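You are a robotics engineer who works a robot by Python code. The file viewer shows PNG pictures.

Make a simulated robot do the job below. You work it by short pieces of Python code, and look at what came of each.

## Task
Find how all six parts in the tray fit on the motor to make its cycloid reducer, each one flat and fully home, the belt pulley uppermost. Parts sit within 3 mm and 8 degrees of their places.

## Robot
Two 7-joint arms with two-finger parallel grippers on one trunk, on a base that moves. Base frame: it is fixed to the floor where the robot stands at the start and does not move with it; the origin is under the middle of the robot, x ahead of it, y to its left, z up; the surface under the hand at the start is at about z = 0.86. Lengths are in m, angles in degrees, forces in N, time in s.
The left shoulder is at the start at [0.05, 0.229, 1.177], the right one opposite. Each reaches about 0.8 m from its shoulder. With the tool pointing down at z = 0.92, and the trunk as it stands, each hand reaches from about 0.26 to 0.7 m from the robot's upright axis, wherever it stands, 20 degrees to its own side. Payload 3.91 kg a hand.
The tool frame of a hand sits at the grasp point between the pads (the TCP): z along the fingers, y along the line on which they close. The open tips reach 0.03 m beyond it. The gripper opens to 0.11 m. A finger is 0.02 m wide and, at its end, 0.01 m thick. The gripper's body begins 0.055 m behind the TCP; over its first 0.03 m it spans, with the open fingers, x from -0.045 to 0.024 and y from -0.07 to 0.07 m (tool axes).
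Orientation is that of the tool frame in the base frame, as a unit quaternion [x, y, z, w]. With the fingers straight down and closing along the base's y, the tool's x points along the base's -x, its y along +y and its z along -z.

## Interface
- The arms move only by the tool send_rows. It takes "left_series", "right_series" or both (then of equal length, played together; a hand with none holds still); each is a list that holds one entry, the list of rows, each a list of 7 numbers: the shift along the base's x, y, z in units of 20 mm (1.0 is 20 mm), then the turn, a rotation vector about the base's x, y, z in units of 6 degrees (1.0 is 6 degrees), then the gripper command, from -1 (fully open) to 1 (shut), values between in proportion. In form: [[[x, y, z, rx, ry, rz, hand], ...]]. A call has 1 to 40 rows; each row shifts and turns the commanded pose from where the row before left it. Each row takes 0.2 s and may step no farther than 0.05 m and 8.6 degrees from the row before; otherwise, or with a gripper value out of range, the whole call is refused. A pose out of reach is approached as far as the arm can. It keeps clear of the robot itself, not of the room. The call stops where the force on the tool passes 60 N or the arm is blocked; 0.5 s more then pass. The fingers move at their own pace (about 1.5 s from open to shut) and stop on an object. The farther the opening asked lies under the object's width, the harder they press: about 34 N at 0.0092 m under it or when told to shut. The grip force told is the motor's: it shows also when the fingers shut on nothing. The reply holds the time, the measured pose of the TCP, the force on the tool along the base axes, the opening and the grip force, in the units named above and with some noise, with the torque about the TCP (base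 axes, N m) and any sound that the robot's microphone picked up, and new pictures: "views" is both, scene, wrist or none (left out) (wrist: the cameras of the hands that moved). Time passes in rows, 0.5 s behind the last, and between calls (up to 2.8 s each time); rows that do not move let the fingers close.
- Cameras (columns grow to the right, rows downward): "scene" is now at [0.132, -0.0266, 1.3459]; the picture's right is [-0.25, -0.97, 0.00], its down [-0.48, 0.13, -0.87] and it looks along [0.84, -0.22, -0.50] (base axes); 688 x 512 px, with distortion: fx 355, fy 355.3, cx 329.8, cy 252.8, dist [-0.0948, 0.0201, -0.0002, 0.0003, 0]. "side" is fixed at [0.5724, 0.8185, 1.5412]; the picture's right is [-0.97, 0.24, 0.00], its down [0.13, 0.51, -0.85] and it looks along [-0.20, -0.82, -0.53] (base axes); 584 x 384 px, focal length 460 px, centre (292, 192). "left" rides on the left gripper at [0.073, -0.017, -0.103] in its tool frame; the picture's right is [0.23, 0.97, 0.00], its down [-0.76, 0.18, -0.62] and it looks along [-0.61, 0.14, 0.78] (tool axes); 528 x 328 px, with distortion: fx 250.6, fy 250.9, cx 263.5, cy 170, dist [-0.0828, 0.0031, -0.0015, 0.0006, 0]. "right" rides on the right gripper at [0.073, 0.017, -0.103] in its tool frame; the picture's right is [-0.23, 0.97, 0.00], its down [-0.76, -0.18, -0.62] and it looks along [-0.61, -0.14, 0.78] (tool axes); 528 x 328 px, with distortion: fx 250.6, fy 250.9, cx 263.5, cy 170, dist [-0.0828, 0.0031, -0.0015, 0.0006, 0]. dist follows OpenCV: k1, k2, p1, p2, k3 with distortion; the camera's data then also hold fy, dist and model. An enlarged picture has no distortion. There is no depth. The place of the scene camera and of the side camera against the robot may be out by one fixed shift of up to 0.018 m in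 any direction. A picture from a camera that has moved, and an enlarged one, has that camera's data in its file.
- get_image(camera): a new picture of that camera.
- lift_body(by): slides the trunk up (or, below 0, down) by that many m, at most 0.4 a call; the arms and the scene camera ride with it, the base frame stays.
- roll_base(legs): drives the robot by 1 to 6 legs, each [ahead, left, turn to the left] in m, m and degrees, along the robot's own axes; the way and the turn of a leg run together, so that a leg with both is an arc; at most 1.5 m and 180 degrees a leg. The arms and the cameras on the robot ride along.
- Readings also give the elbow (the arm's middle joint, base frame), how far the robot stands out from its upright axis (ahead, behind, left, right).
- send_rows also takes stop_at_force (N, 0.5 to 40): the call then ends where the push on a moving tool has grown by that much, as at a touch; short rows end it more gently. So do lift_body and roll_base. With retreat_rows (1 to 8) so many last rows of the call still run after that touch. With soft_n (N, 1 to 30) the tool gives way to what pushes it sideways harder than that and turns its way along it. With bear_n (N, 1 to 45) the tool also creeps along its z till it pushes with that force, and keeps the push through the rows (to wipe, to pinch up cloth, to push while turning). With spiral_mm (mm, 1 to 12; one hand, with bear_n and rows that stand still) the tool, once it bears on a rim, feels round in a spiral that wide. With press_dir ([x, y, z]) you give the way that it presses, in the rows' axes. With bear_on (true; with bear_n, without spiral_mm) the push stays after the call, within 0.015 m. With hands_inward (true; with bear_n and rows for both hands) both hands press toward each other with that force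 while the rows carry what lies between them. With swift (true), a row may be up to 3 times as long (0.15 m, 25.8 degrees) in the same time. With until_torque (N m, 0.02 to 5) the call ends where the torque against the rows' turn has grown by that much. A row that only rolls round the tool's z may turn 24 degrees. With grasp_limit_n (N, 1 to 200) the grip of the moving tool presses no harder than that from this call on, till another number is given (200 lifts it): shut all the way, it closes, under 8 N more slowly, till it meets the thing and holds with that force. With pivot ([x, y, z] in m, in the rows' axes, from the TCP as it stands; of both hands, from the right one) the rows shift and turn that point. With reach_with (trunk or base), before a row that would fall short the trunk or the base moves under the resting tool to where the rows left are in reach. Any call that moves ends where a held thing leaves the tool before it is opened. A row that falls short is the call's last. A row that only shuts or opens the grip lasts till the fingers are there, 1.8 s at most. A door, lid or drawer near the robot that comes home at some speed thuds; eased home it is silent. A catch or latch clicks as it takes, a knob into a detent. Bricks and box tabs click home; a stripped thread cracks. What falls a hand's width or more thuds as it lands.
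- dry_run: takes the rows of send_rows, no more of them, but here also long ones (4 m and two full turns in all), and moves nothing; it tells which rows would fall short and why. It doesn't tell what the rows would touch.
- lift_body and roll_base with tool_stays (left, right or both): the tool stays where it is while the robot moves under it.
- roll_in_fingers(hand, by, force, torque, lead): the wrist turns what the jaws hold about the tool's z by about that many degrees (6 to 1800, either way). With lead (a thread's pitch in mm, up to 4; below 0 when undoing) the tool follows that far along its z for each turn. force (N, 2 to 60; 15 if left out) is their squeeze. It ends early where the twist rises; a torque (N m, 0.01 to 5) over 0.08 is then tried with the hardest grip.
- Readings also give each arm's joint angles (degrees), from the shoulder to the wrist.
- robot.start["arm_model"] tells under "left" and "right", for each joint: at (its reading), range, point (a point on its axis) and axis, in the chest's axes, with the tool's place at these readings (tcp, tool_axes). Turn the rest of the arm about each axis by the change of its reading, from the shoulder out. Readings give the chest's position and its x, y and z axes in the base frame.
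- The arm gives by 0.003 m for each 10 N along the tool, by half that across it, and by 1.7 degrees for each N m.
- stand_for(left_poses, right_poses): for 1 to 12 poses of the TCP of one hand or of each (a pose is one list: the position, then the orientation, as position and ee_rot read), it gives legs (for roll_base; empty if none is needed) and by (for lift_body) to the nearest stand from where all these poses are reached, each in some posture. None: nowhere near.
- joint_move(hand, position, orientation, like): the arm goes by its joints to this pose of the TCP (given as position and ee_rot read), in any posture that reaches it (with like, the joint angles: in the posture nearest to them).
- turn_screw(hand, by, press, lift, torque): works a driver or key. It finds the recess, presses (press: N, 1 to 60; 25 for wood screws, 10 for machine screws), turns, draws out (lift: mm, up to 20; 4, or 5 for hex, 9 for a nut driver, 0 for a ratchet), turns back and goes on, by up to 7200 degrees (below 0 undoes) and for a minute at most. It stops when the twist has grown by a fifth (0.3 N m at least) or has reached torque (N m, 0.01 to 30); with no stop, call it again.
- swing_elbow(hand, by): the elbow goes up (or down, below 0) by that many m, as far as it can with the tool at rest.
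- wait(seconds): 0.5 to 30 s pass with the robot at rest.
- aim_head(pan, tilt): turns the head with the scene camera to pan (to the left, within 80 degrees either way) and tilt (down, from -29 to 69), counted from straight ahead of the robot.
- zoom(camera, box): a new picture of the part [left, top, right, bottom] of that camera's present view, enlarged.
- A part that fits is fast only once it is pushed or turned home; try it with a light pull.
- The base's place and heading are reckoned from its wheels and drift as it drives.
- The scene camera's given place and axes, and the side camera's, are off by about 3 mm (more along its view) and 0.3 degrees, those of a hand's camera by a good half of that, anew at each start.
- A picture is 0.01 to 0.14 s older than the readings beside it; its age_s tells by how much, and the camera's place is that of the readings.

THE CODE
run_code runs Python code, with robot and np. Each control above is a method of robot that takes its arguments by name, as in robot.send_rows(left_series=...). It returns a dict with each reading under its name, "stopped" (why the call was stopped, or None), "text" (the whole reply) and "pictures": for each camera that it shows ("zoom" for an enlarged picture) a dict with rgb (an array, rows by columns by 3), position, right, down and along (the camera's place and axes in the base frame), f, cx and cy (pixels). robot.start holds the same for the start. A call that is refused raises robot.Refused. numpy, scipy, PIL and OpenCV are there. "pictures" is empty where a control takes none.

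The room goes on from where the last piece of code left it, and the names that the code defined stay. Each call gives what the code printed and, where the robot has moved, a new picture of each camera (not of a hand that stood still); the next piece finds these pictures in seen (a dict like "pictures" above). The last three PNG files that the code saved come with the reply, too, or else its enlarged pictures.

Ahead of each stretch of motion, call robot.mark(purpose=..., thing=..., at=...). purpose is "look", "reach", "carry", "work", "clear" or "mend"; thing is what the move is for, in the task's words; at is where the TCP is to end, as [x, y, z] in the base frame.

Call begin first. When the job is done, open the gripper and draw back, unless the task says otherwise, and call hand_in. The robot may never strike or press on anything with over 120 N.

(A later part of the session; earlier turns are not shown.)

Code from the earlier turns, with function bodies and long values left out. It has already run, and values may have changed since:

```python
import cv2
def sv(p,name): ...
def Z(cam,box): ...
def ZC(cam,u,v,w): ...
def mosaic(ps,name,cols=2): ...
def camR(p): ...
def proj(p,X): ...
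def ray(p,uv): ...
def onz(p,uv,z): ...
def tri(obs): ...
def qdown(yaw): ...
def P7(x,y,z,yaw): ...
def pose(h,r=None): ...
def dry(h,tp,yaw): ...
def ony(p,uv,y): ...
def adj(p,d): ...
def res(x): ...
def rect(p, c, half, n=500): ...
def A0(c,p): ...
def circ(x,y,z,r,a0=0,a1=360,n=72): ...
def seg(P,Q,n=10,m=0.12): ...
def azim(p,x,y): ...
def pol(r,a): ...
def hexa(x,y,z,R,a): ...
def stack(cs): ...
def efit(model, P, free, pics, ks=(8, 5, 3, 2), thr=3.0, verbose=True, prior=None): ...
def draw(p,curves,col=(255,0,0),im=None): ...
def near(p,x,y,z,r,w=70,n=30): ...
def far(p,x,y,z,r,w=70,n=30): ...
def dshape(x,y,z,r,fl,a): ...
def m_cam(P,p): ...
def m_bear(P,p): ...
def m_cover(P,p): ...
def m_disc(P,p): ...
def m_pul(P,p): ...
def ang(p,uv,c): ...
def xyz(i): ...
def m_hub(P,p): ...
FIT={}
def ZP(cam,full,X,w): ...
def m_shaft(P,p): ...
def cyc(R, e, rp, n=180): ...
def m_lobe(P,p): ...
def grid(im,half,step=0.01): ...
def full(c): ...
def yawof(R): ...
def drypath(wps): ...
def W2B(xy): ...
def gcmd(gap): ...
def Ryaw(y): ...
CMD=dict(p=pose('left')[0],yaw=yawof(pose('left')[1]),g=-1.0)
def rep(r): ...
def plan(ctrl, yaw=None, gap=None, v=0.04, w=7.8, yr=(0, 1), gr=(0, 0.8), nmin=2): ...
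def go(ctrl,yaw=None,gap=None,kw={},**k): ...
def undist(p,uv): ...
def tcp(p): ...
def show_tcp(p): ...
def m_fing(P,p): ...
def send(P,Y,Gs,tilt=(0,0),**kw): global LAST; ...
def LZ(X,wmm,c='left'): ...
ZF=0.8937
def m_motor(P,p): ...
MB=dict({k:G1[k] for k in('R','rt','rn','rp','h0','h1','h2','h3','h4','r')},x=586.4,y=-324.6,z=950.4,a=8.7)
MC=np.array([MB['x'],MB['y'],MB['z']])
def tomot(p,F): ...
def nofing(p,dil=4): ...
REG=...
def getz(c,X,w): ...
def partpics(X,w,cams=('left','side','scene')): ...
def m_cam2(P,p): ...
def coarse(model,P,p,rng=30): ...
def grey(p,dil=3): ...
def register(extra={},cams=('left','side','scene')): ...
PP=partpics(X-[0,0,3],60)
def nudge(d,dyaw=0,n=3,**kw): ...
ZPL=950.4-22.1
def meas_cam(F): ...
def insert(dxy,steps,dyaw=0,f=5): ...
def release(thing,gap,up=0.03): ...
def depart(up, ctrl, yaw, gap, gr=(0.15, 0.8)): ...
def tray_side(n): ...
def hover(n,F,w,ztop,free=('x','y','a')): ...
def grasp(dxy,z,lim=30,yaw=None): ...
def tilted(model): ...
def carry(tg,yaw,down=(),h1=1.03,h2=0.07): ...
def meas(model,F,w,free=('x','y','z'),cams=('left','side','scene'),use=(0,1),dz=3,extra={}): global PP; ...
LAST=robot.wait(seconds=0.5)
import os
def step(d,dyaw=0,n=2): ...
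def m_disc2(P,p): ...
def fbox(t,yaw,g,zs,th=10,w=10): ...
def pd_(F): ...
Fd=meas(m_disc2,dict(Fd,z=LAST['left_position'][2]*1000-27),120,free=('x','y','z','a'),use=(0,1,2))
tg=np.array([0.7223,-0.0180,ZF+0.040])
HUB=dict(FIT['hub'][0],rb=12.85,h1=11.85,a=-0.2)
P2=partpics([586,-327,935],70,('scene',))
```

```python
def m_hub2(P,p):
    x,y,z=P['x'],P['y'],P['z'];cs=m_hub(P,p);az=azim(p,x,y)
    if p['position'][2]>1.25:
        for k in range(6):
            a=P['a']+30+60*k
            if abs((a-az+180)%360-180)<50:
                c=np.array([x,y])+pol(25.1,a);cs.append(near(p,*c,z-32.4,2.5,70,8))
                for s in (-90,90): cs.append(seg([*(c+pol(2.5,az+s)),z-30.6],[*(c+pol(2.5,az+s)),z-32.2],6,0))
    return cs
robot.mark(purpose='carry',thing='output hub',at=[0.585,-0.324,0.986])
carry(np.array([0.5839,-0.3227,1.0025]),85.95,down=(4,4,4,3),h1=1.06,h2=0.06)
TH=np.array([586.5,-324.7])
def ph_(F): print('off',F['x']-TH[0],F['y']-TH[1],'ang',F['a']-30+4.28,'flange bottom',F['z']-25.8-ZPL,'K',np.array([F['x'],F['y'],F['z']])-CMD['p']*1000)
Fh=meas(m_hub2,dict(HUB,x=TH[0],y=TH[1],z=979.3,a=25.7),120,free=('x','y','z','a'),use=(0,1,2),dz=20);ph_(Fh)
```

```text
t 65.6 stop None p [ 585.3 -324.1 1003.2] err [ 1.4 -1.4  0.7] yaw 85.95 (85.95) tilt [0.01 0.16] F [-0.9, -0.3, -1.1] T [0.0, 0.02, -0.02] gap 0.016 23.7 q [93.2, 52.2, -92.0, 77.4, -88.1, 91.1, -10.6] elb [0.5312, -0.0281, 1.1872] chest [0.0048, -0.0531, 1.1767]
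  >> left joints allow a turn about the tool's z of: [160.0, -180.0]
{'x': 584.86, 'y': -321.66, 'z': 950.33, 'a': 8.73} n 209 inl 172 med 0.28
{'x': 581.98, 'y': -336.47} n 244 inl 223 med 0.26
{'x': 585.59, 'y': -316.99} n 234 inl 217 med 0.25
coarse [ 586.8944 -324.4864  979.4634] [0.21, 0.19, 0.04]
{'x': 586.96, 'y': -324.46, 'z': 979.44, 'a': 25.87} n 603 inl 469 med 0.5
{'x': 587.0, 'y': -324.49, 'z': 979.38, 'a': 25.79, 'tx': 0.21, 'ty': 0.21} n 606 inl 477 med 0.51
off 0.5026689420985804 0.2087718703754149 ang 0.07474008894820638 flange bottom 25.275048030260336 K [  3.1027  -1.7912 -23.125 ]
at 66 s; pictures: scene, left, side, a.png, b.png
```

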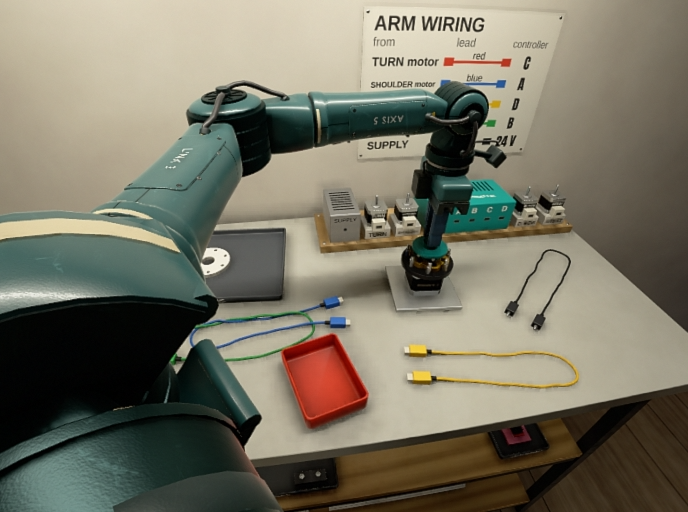

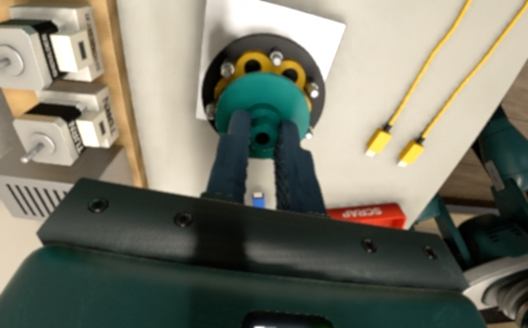

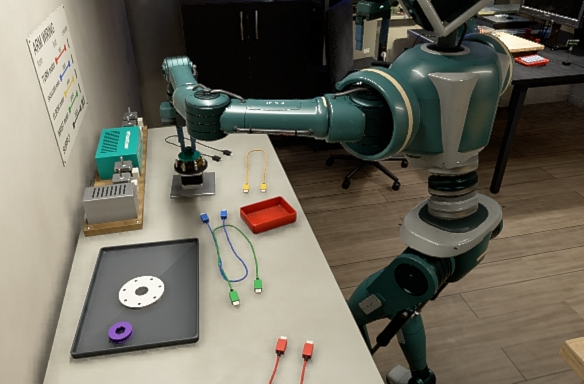

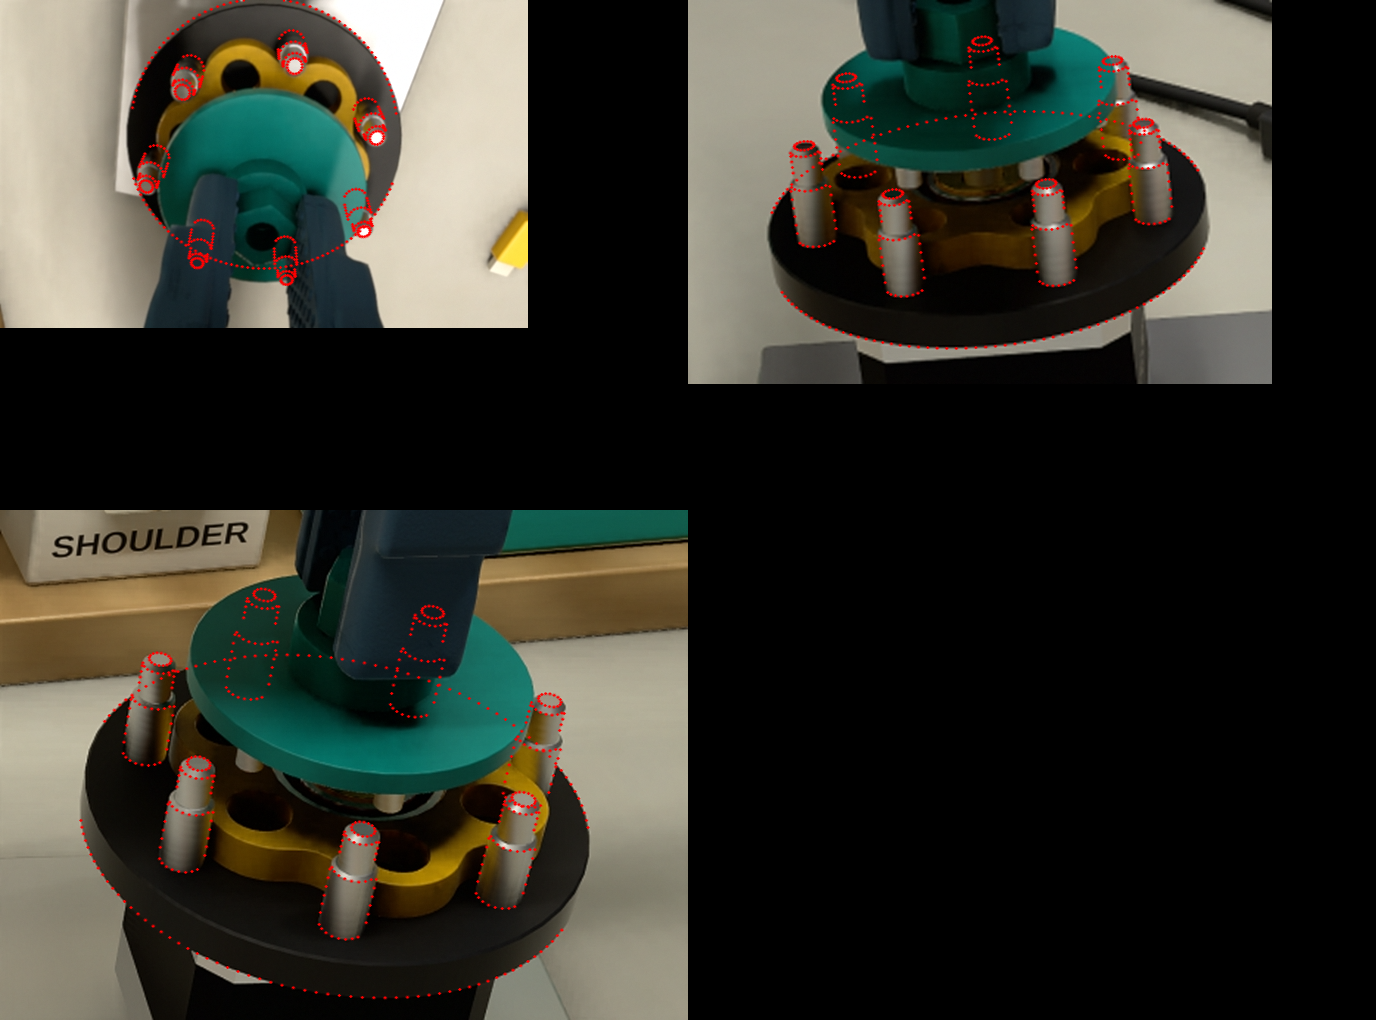

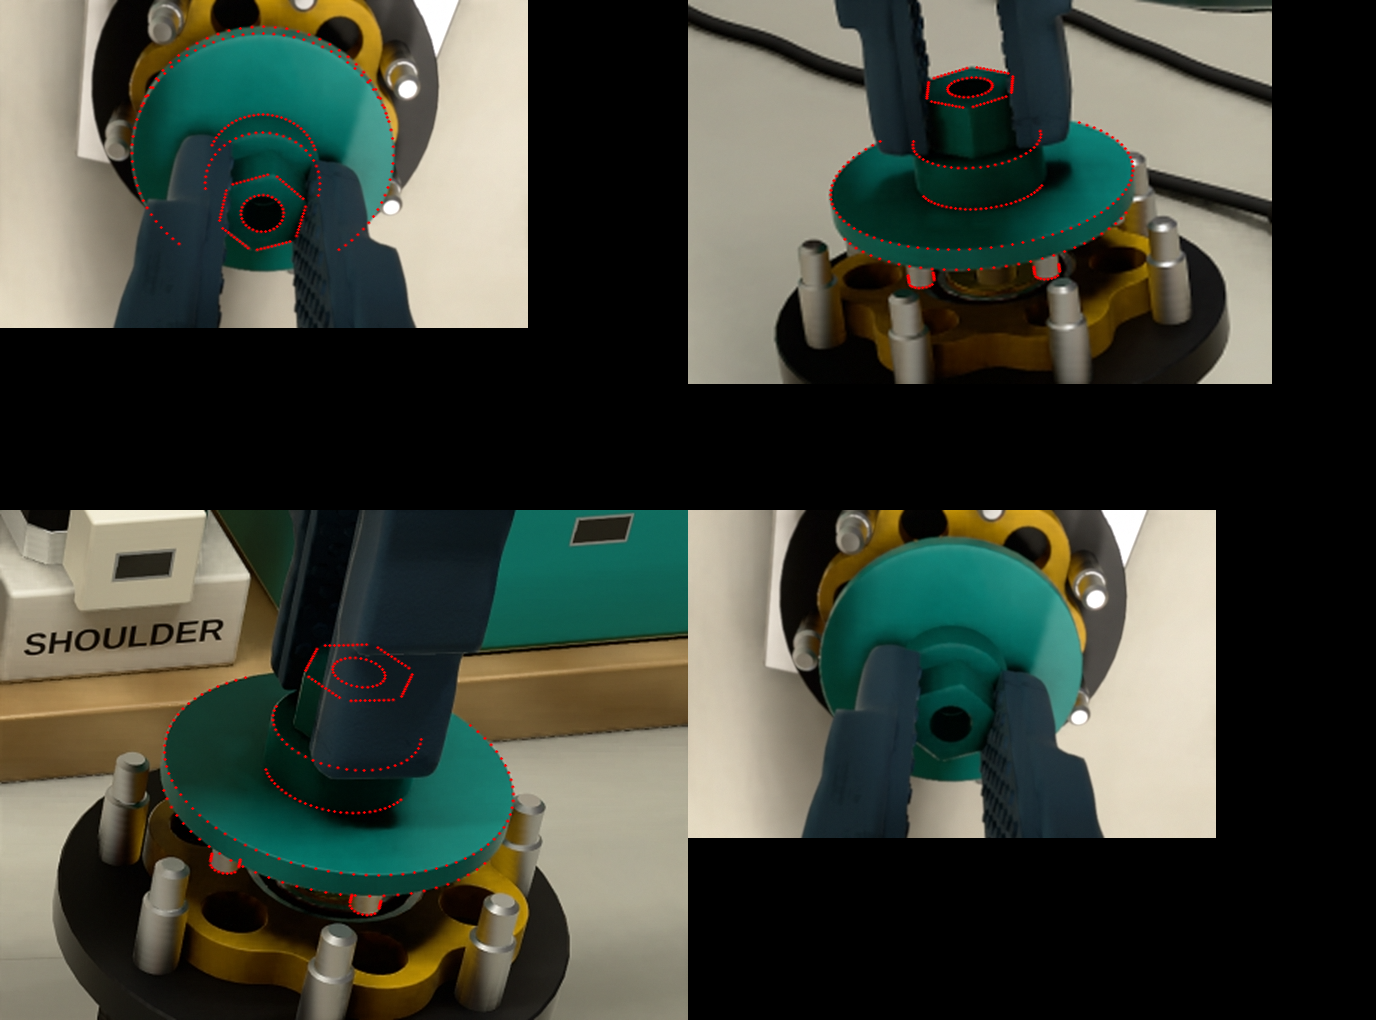

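```python
robot.mark(purpose='work',thing='output hub',at=[0.585,-0.324,0.986])
insert([-0.35,-0.32],[1.5,2.1,0],f=4)
Fh=meas(m_hub2,dict(Fh,z=Fh['z']-3.6),120,free=('x','y','z','a'),use=(0,1,2),dz=20);ph_(Fh)
e=np.array([Fh['x'],Fh['y']])-TH-[0,-0.05]
if np.linalg.norm(e)<0.35 and not LAST['stopped']:
    insert(-0.7*e,[2.6,2.8,0],f=4)
    Fh=meas(m_hub2,dict(Fh,z=LAST['left_position'][2]*1000-23.7),120,free=('x','y','z','a'),use=(0,1,2),dz=20);ph_(Fh)
os.remove('a.png')
```

```text
t 66.4 stop None p [ 586.2 -323.8  998.6] err [ 2.65 -0.78 -0.3 ] yaw 85.95 (85.95) tilt [0.01 0.16] F [0.3, 0.4, -1.2] T [-0.02, 0.0, 0.01] gap 0.016 24.0 q [92.8, 52.3, -92.1, 77.5, -88.3, 90.6, -10.5] elb [0.5318, -0.0288, 1.189] chest [0.0047, -0.0531, 1.1767]
  >> left joints allow a turn about the tool's z of: [160.0, -180.0]
{'x': 584.45, 'y': -321.06, 'z': 950.41, 'a': 8.75} n 228 inl 178 med 0.3
{'x': 581.97, 'y': -336.45} n 273 inl 250 med 0.27
{'x': 585.8, 'y': -316.88} n 233 inl 216 med 0.25
coarse [ 586.7888 -324.6783  975.5945] [0.18, 0.23, 0.1]
{'x': 586.77, 'y': -324.66, 'z': 975.63, 'a': 25.69} n 597 inl 441 med 0.51
{'x': 586.79, 'y': -324.67, 'z': 975.6, 'a': 25.93, 'tx': 0.27, 'ty': 0.1} n 601 inl 459 med 0.51
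off 0.2887744727423751 0.028187742060652 ang 0.20588631427437587 flange bottom 21.4969619053486 K [  3.2388  -1.6518 -23.303 ]
t 67.3 stop None p [ 584.4 -324.   994.4] err [ 1.0521 -0.9253  0.9   ] yaw 85.95 (85.95) tilt [-0.08  0.08] F [-0.6, -0.3, 0.2] T [-0.01, -0.01, 0.0] gap 0.016 23.9 q [92.3, 52.3, -92.2, 77.7, -88.5, 90.0, -10.4] elb [0.5325, -0.0283, 1.1843] chest [0.0047, -0.0531, 1.1767]
  >> left joints allow a turn about the tool's z of: [160.0, -180.0]
{'x': 584.81, 'y': -323.34, 'z': 952.11, 'a': 8.75} n 243 inl 190 med 0.28
{'x': 581.97, 'y': -336.43} n 288 inl 261 med 0.26
{'x': 585.84, 'y': -316.88} n 246 inl 228 med 0.25
coarse [ 586.0082 -324.5481  970.583 ] [0.14, 0.08, 0.15]
{'x': 585.98, 'y': -324.65, 'z': 970.56, 'a': 25.83} n 590 inl 455 med 0.5
{'x': 585.97, 'y': -324.67, 'z': 970.57, 'a': 25.97, 'tx': 0.14, 'ty': -0.08} n 589 inl 460 med 0.5
off -0.5256162050217199 0.03225286353927004 ang 0.24692461463005966 flange bottom 16.46714394617095 K [  2.6265  -1.593  -22.9329]
at 67 s; pictures: scene, left, side, b.png
```

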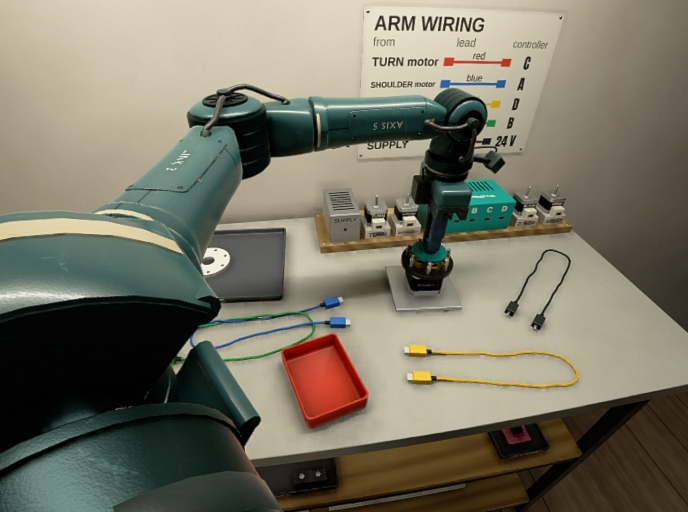

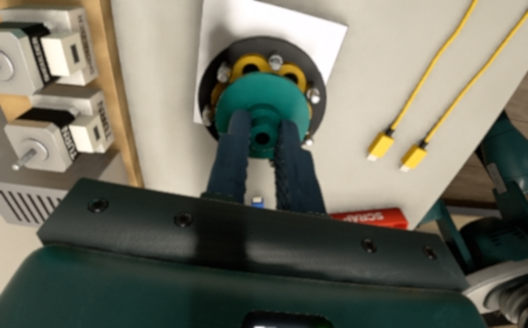

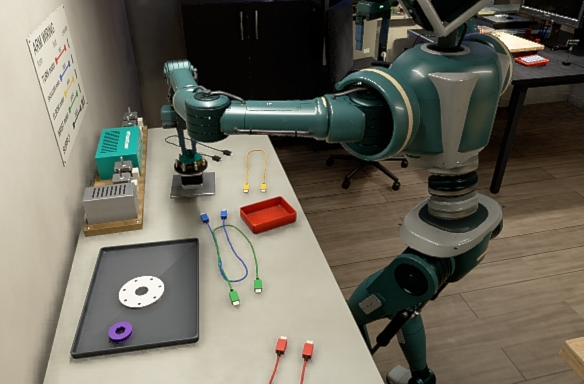

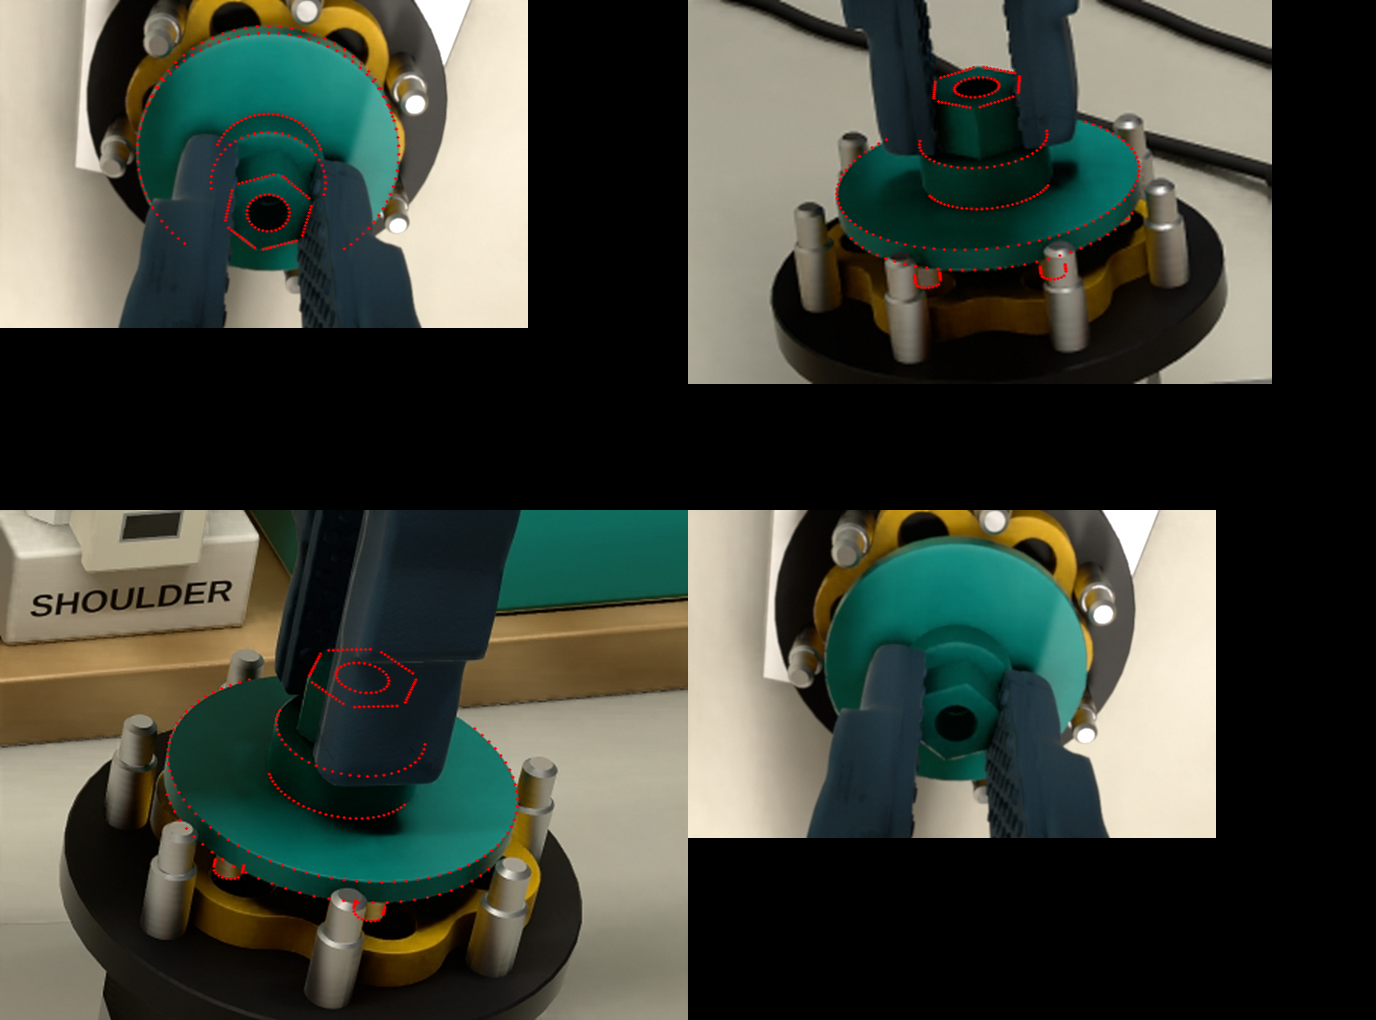

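```python
insert([0.25,-0.22],[1.6,2.6,2.6,2.6,0],dyaw=-0.1,f=6)
Fh=meas(m_hub2,dict(Fh,z=LAST['left_position'][2]*1000-23.7),120,free=('x','y','z','a'),use=(0,1,2),dz=20);ph_(Fh);os.remove('a.png')
Fv=tray_side('cover')
```

```text
t 68.5 stop None p [ 584.4 -324.   984.9] err [ 0.8021 -0.7053  0.8   ] yaw 85.79 (85.85) tilt [ 0.08 -0.08] F [0.7, 0.1, 2.6] T [-0.03, -0.01, 0.03] gap 0.016 24.8 q [91.4, 52.4, -92.3, 77.8, -88.9, 88.9, -10.3] elb [0.5326, -0.029, 1.1802] chest [0.0045, -0.0529, 1.1768]
  >> left joints allow a turn about the tool's z of: [160.0, -180.0]
{'x': 585.08, 'y': -322.41, 'z': 950.31, 'a': 8.83} n 271 inl 205 med 0.48
{'x': 581.98, 'y': -336.42} n 327 inl 299 med 0.49
{'x': 585.82, 'y': -316.9} n 246 inl 234 med 0.24
coarse [ 585.8532 -324.5034  962.2426] [0.14, 0.06, 0.14]
{'x': 585.91, 'y': -324.48, 'z': 962.24, 'a': 25.84} n 530 inl 388 med 0.51
{'x': 585.93, 'y': -324.52, 'z': 962.23, 'a': 25.29, 'tx': 0.21, 'ty': 0.2} n 535 inl 401 med 0.5
off -0.5675848190867328 0.1775675392165681 ang -0.43496118369501335 flange bottom 8.129118952525005 K [  2.3346  -1.2277 -21.8709]
{'x': 708.71, 'y': 75.14, 'a': -18.25} n 314 inl 314 med 0.24
at 69 s; pictures: scene, left, side, b.png
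```

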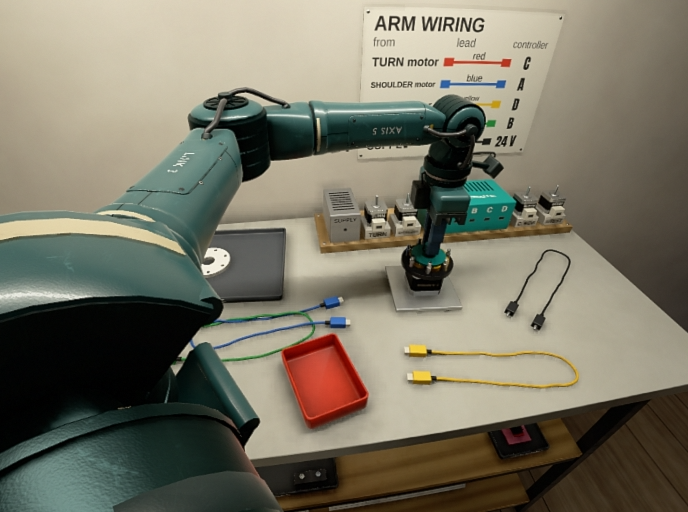

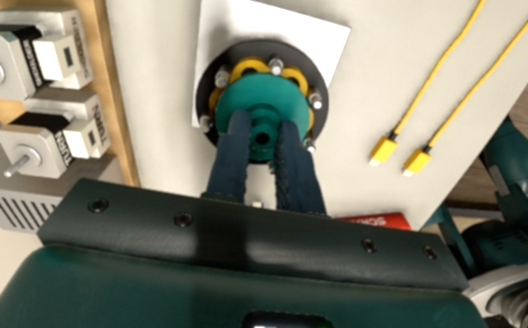

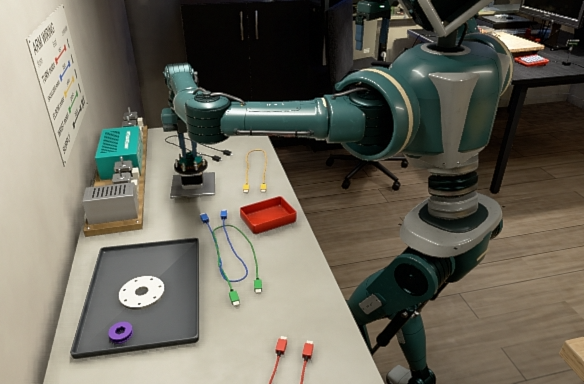

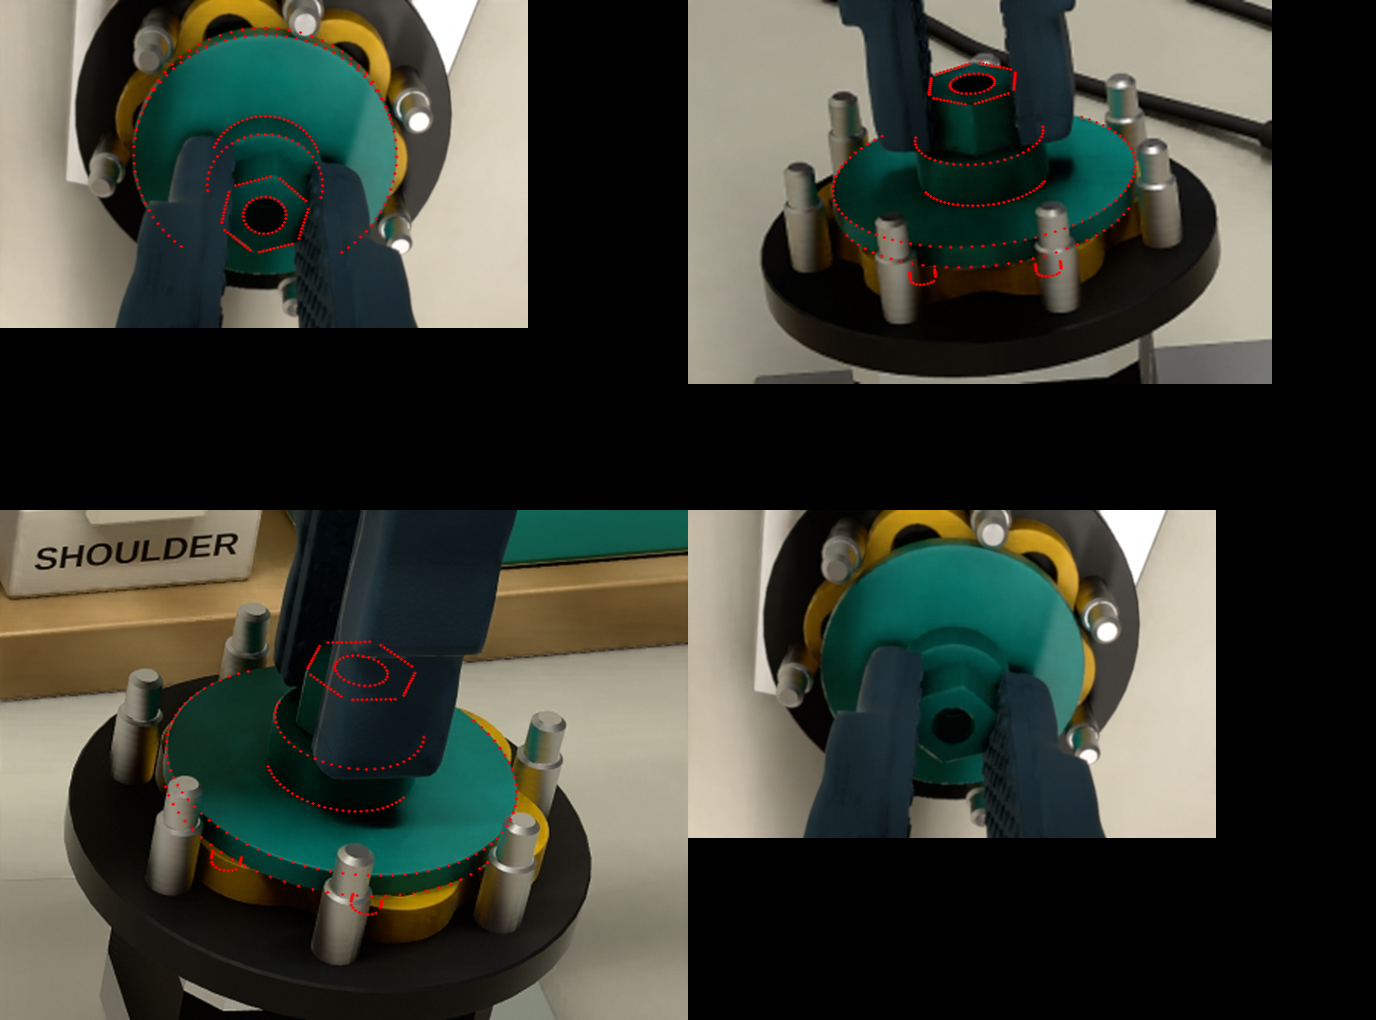

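```python
release('output hub',0.025)
assert LAST['left_finger_gap']>0.021
tg=np.array([0.7027,0.0888,0.909])
robot.mark(purpose='reach',thing='cover',at=[0.7037,0.088,0.895])
depart(0.02,[[*CMD['p'][:2],1.06],[*tg[:2],1.03],tg],60.0,0.097,gr=(0.05,0.8))
COV=dict(FIT['cover'][0],a=-17.15,ri=13.55,rh=3.35,R=36.15)
Fv,t,R=hover('cover',COV,165,7.2)
```

```text
t 69.1 stop None p [ 584.6 -322.3  984. ] err [ 1.0021  0.9947 -0.1   ] yaw 85.79 (85.85) tilt [ 0.16 -0.01] F [0.3, 0.3, -0.1] T [-0.03, 0.01, 0.01] gap 0.0253 0.1 q [91.3, 52.5, -92.4, 77.9, -88.9, 88.8, -10.3] elb [0.5319, -0.029, 1.179] chest [0.0047, -0.053, 1.1767]
  >> left joints allow a turn about the tool's z of: [160.0, -180.0]
t 72.8 stop None p [702.   88.8 908.5] err [-0.7  0.  -0.5] yaw 60.41 (60.00) tilt [0. 0.] F [-0.7, -0.1, 0.3] T [-0.01, 0.0, -0.01] gap 0.0974 0.1 q [92.2, 105.4, -105.7, 81.7, -88.6, 76.5, -85.0] elb [0.4516, 0.2376, 1.1694] chest [0.0048, -0.053, 1.1768]
  >> left joints allow a turn about the tool's z of: [80.0, -250.0]
tcp [702.9772  89.4099 908.168 ] err [ 0.2772  0.6099 -0.832 ] yaw 60.49 tilt [ 0.0067 -0.1073]
{'x': 704.47, 'y': 89.88, 'a': -17.11} n 308 inl 294 med 0.26
rel [  1.4969   0.4725 -40.1   ]
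{'x': 704.41, 'y': 89.64, 'a': -17.15, 'z': 868.66} n 309 inl 303 med 0.25
rel [  1.4285   0.2268 -39.5097] a-yaw -77.6367125139638
at 73 s; pictures: scene, left, side, a.png
```

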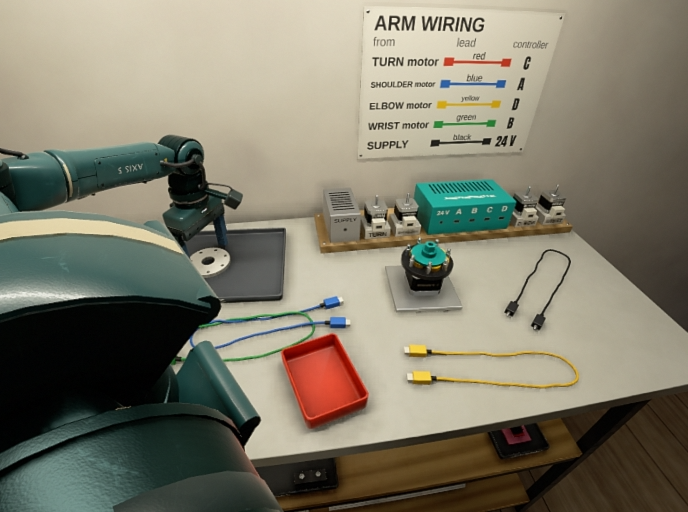

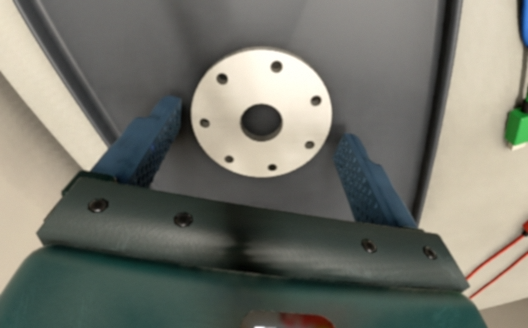

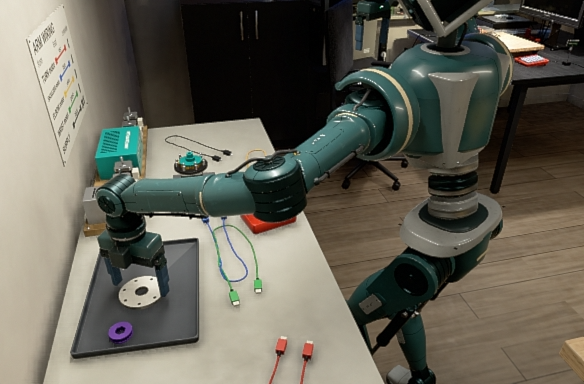

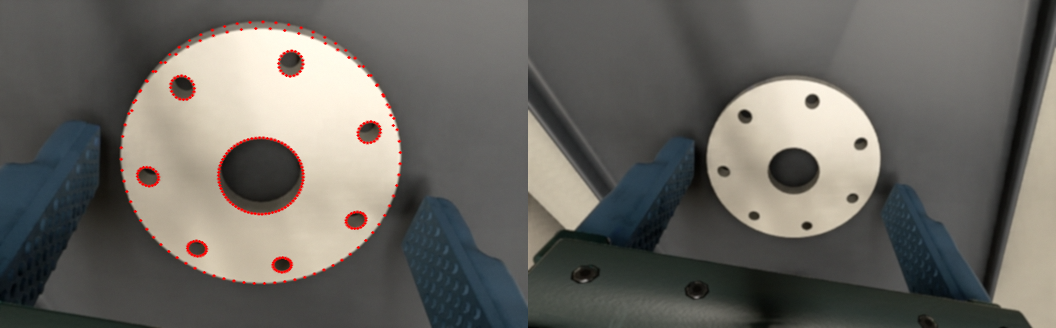

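```python
register(cams=('scene','side'));P2=partpics([586,-325,947],80,('scene','side'))
Fhub=efit(tilted(m_hub),dict(Fh),['x','y','z','a','tx','ty'],P2,ks=(4,3,2))
grasp([0.9,-0.3],ZF+0.0012)
Fv,t,R=hover('cover',COV,150,7.5)
efit(tilted(m_cover),dict(Fv,tx=0,ty=0),['x','y','z','a','tx','ty'],[getz('left',[Fv['x'],Fv['y'],Fv['z']],150)],ks=(3,2));
mosaic(P2,'b.png')
```

```text
{'x': 585.76, 'y': -316.87} n 270 inl 256 med 0.25
{'x': 581.96, 'y': -336.39} n 323 inl 296 med 0.49
{'x': 586.02, 'y': -324.64, 'z': 962.1, 'a': 25.36, 'tx': 0.05, 'ty': 0.15} n 479 inl 421 med 0.26
t 74.2 stop None p [703.3  88.8 895.7] err [-0.3  0.3  0.8] yaw 60.41 (60.00) tilt [0. 0.] F [-0.3, 0.0, 0.3] T [-0.01, 0.01, -0.02] gap 0.0974 0.1 q [91.3, 104.4, -107.8, 80.6, -87.5, 73.6, -85.3] elb [0.4541, 0.2335, 1.1727] chest [0.0047, -0.053, 1.1768]
  >> left joints allow a turn about the tool's z of: [80.0, -250.0]
t 75.2 stop None p [703.3  88.9 895.7] err [-0.3  0.4  0.8] yaw 60.41 (60.00) tilt [ 0.16 -0.04] F [0.6, -0.8, 0.4] T [-0.04, -0.02, -0.01] gap 0.0868 30.0 q [91.3, 104.4, -107.8, 80.7, -87.5, 73.5, -85.3] elb [0.4541, 0.2335, 1.1727] chest [0.0047, -0.0531, 1.1768]
  >> left joints allow a turn about the tool's z of: [80.0, -250.0]
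tcp [704.79    87.7871 894.3354] err [ 1.19   -0.7129 -0.5646] yaw 60.48 tilt [ 0.1185 -0.0069]
{'x': 705.49, 'y': 88.36, 'a': -17.1} n 303 inl 299 med 0.25
rel [  0.6992   0.5711 -25.7   ]
{'x': 705.46, 'y': 88.29, 'a': -17.09, 'z': 868.81} n 304 inl 299 med 0.25
rel [  0.6741   0.498  -25.523 ] a-yaw -77.57167573514677
{'x': 705.45, 'y': 88.22, 'z': 868.97, 'a': -17.11, 'tx': -0.3, 'ty': -0.04} n 298 inl 293 med 0.25
at 75 s; pictures: scene, left, side, a.png, b.png
```

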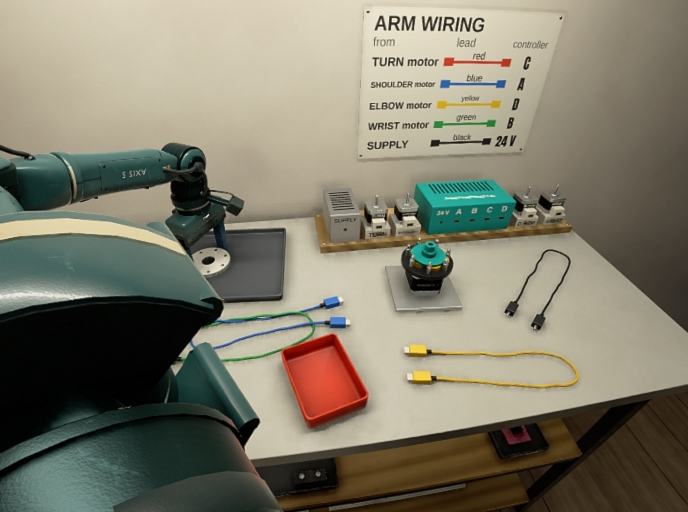

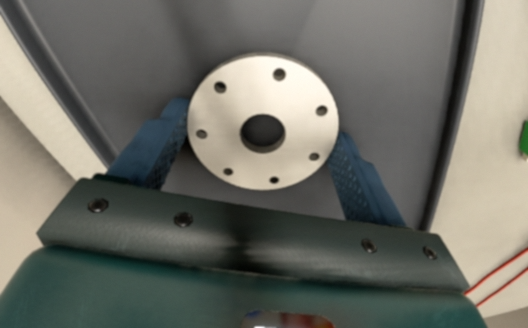

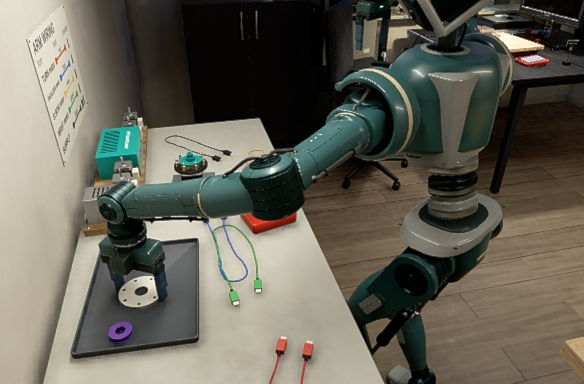

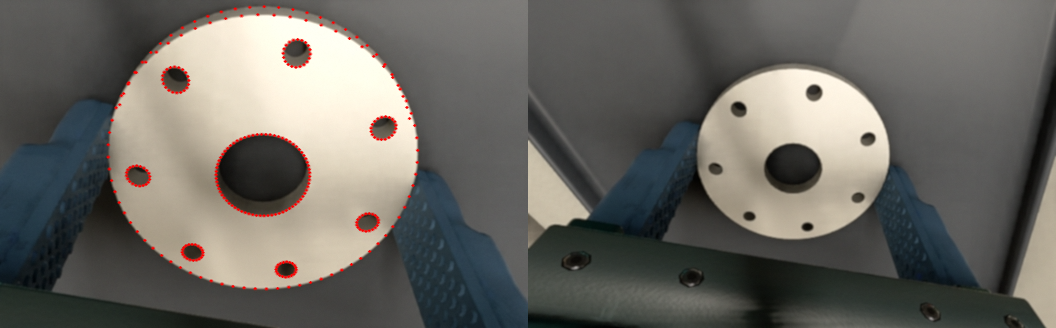

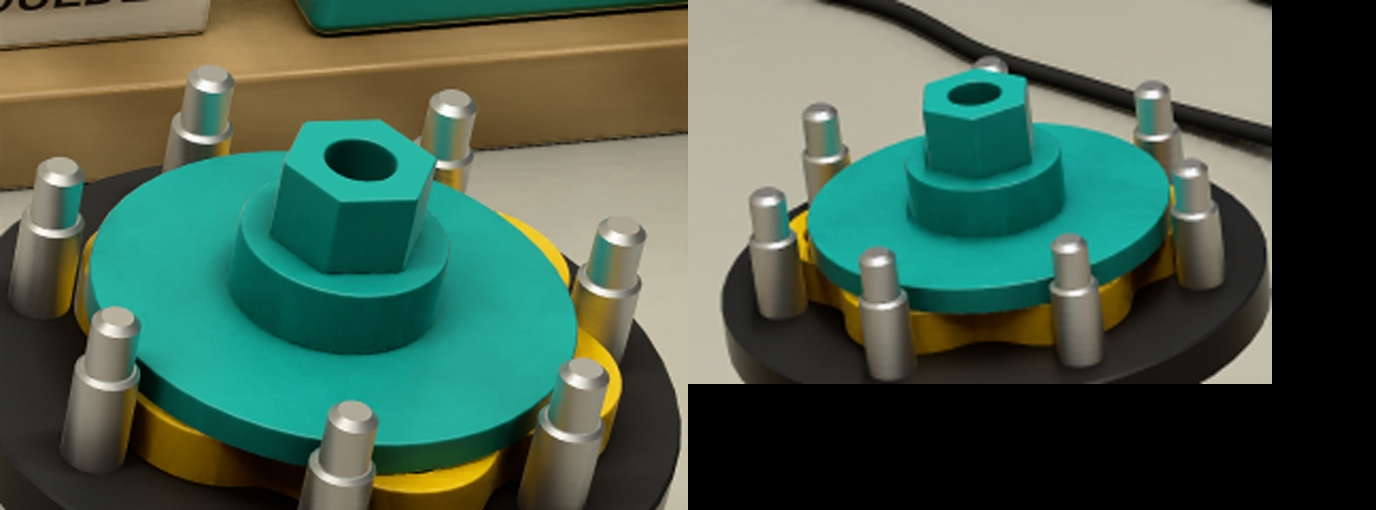

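```python
OCC=None
def register(extra={},cams=('left','side','scene')):
    ims=[]
    for c in cams:
        F=dict(REG[c],**extra);p=grey(getz(c,[F['x'],F['y'],F['z']-14],{'left':185,'side':125,'scene':125}[c]))
        if OCC is not None:
            z0,z1=OCC;uv=proj(p,stack([circ(MC[0],MC[1],z,45.2) for z in (z0,z1)])[0]).astype(np.int32)
            m=np.zeros(p['mask'].shape,np.uint8);cv2.fillConvexPoly(m,cv2.convexHull(uv),1);p['mask']=p['mask']&(m==0)
        if c=='left': F=coarse(m_motor,F,p,15)
        F=efit(m_motor,F,['x','y','z','a'] if (c=='left' and OCC is None) else ['x','y'],[p],ks=(4,3,2,2))
        REG[c]={k:F[k] for k in MB};ims.append(draw(p,m_motor(F,p)))
    return ims
robot.mark(purpose='carry',thing='cover',at=[0.585,-0.3232,0.9765])
carry(np.array([0.58355,-0.3222,0.9885]),86.25,down=(5,5,4,3),h1=1.05,h2=0.06)
TC=np.array([586.35,-324.6])
def pc_(F): print('off',F['x']-TC[0],F['y']-TC[1],'ang',F['a']-8.7,'bottom',F['z']-7.55-ZPL,'K',np.array([F['x'],F['y'],F['z']])-CMD['p']*1000)
def mcov(F):
    global OCC
    OCC=(F['z']-8,F['z']+1)
    F=meas(m_cover,F,130,free=('x','y','z','a'),use=(1,2));pc_(F)
    for p in PP: efit(m_cover,F,['x','y','a'],[p],ks=(5,3,2))
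    return F
Fv=mcov(dict(COV,x=TC[0],y=TC[1],z=962.2,a=8.7))
```

```text
t 79.6 stop None p [ 584.8 -322.4  988.3] err [ 1.25 -0.2  -0.2 ] yaw 86.68 (86.25) tilt [-0.24  0.09] F [0.2, 0.3, -0.5] T [0.0, -0.01, 0.0] gap 0.0868 30.5 q [91.0, 52.5, -91.1, 77.8, -89.2, 90.0, -9.7] elb [0.5326, -0.0274, 1.1796] chest [0.0047, -0.0531, 1.1766]
  >> left joints allow a turn about the tool's z of: [160.0, -180.0]
{'x': 586.77, 'y': -322.73} n 36 inl 20 med 0.92
{'x': 582.01, 'y': -336.5} n 126 inl 116 med 0.25
{'x': 585.79, 'y': -316.89} n 117 inl 110 med 0.24
coarse [ 586.35 -324.6   962.2 ] [0.0, 0.0]
{'x': 586.25, 'y': -324.62, 'z': 962.28, 'a': 9.12} n 520 inl 431 med 0.49
{'x': 586.21, 'y': -324.59, 'z': 962.26, 'a': 9.02, 'tx': 0.13, 'ty': 0.35} n 519 inl 490 med 0.25
off -0.1401599099796158 0.011302516755733905 ang 0.3157659138268496 bottom 26.409216146409335 K [  2.6598  -2.3887 -26.2408]
{'x': 583.89, 'y': -323.14, 'a': 8.87} n 276 inl 242 med 0.28
{'x': 586.26, 'y': -324.69, 'a': 9.22} n 300 inl 245 med 0.5
{'x': 586.25, 'y': -324.62, 'a': 9.05} n 220 inl 187 med 0.47
at 80 s; pictures: scene, left, side, a.png, b.png
```

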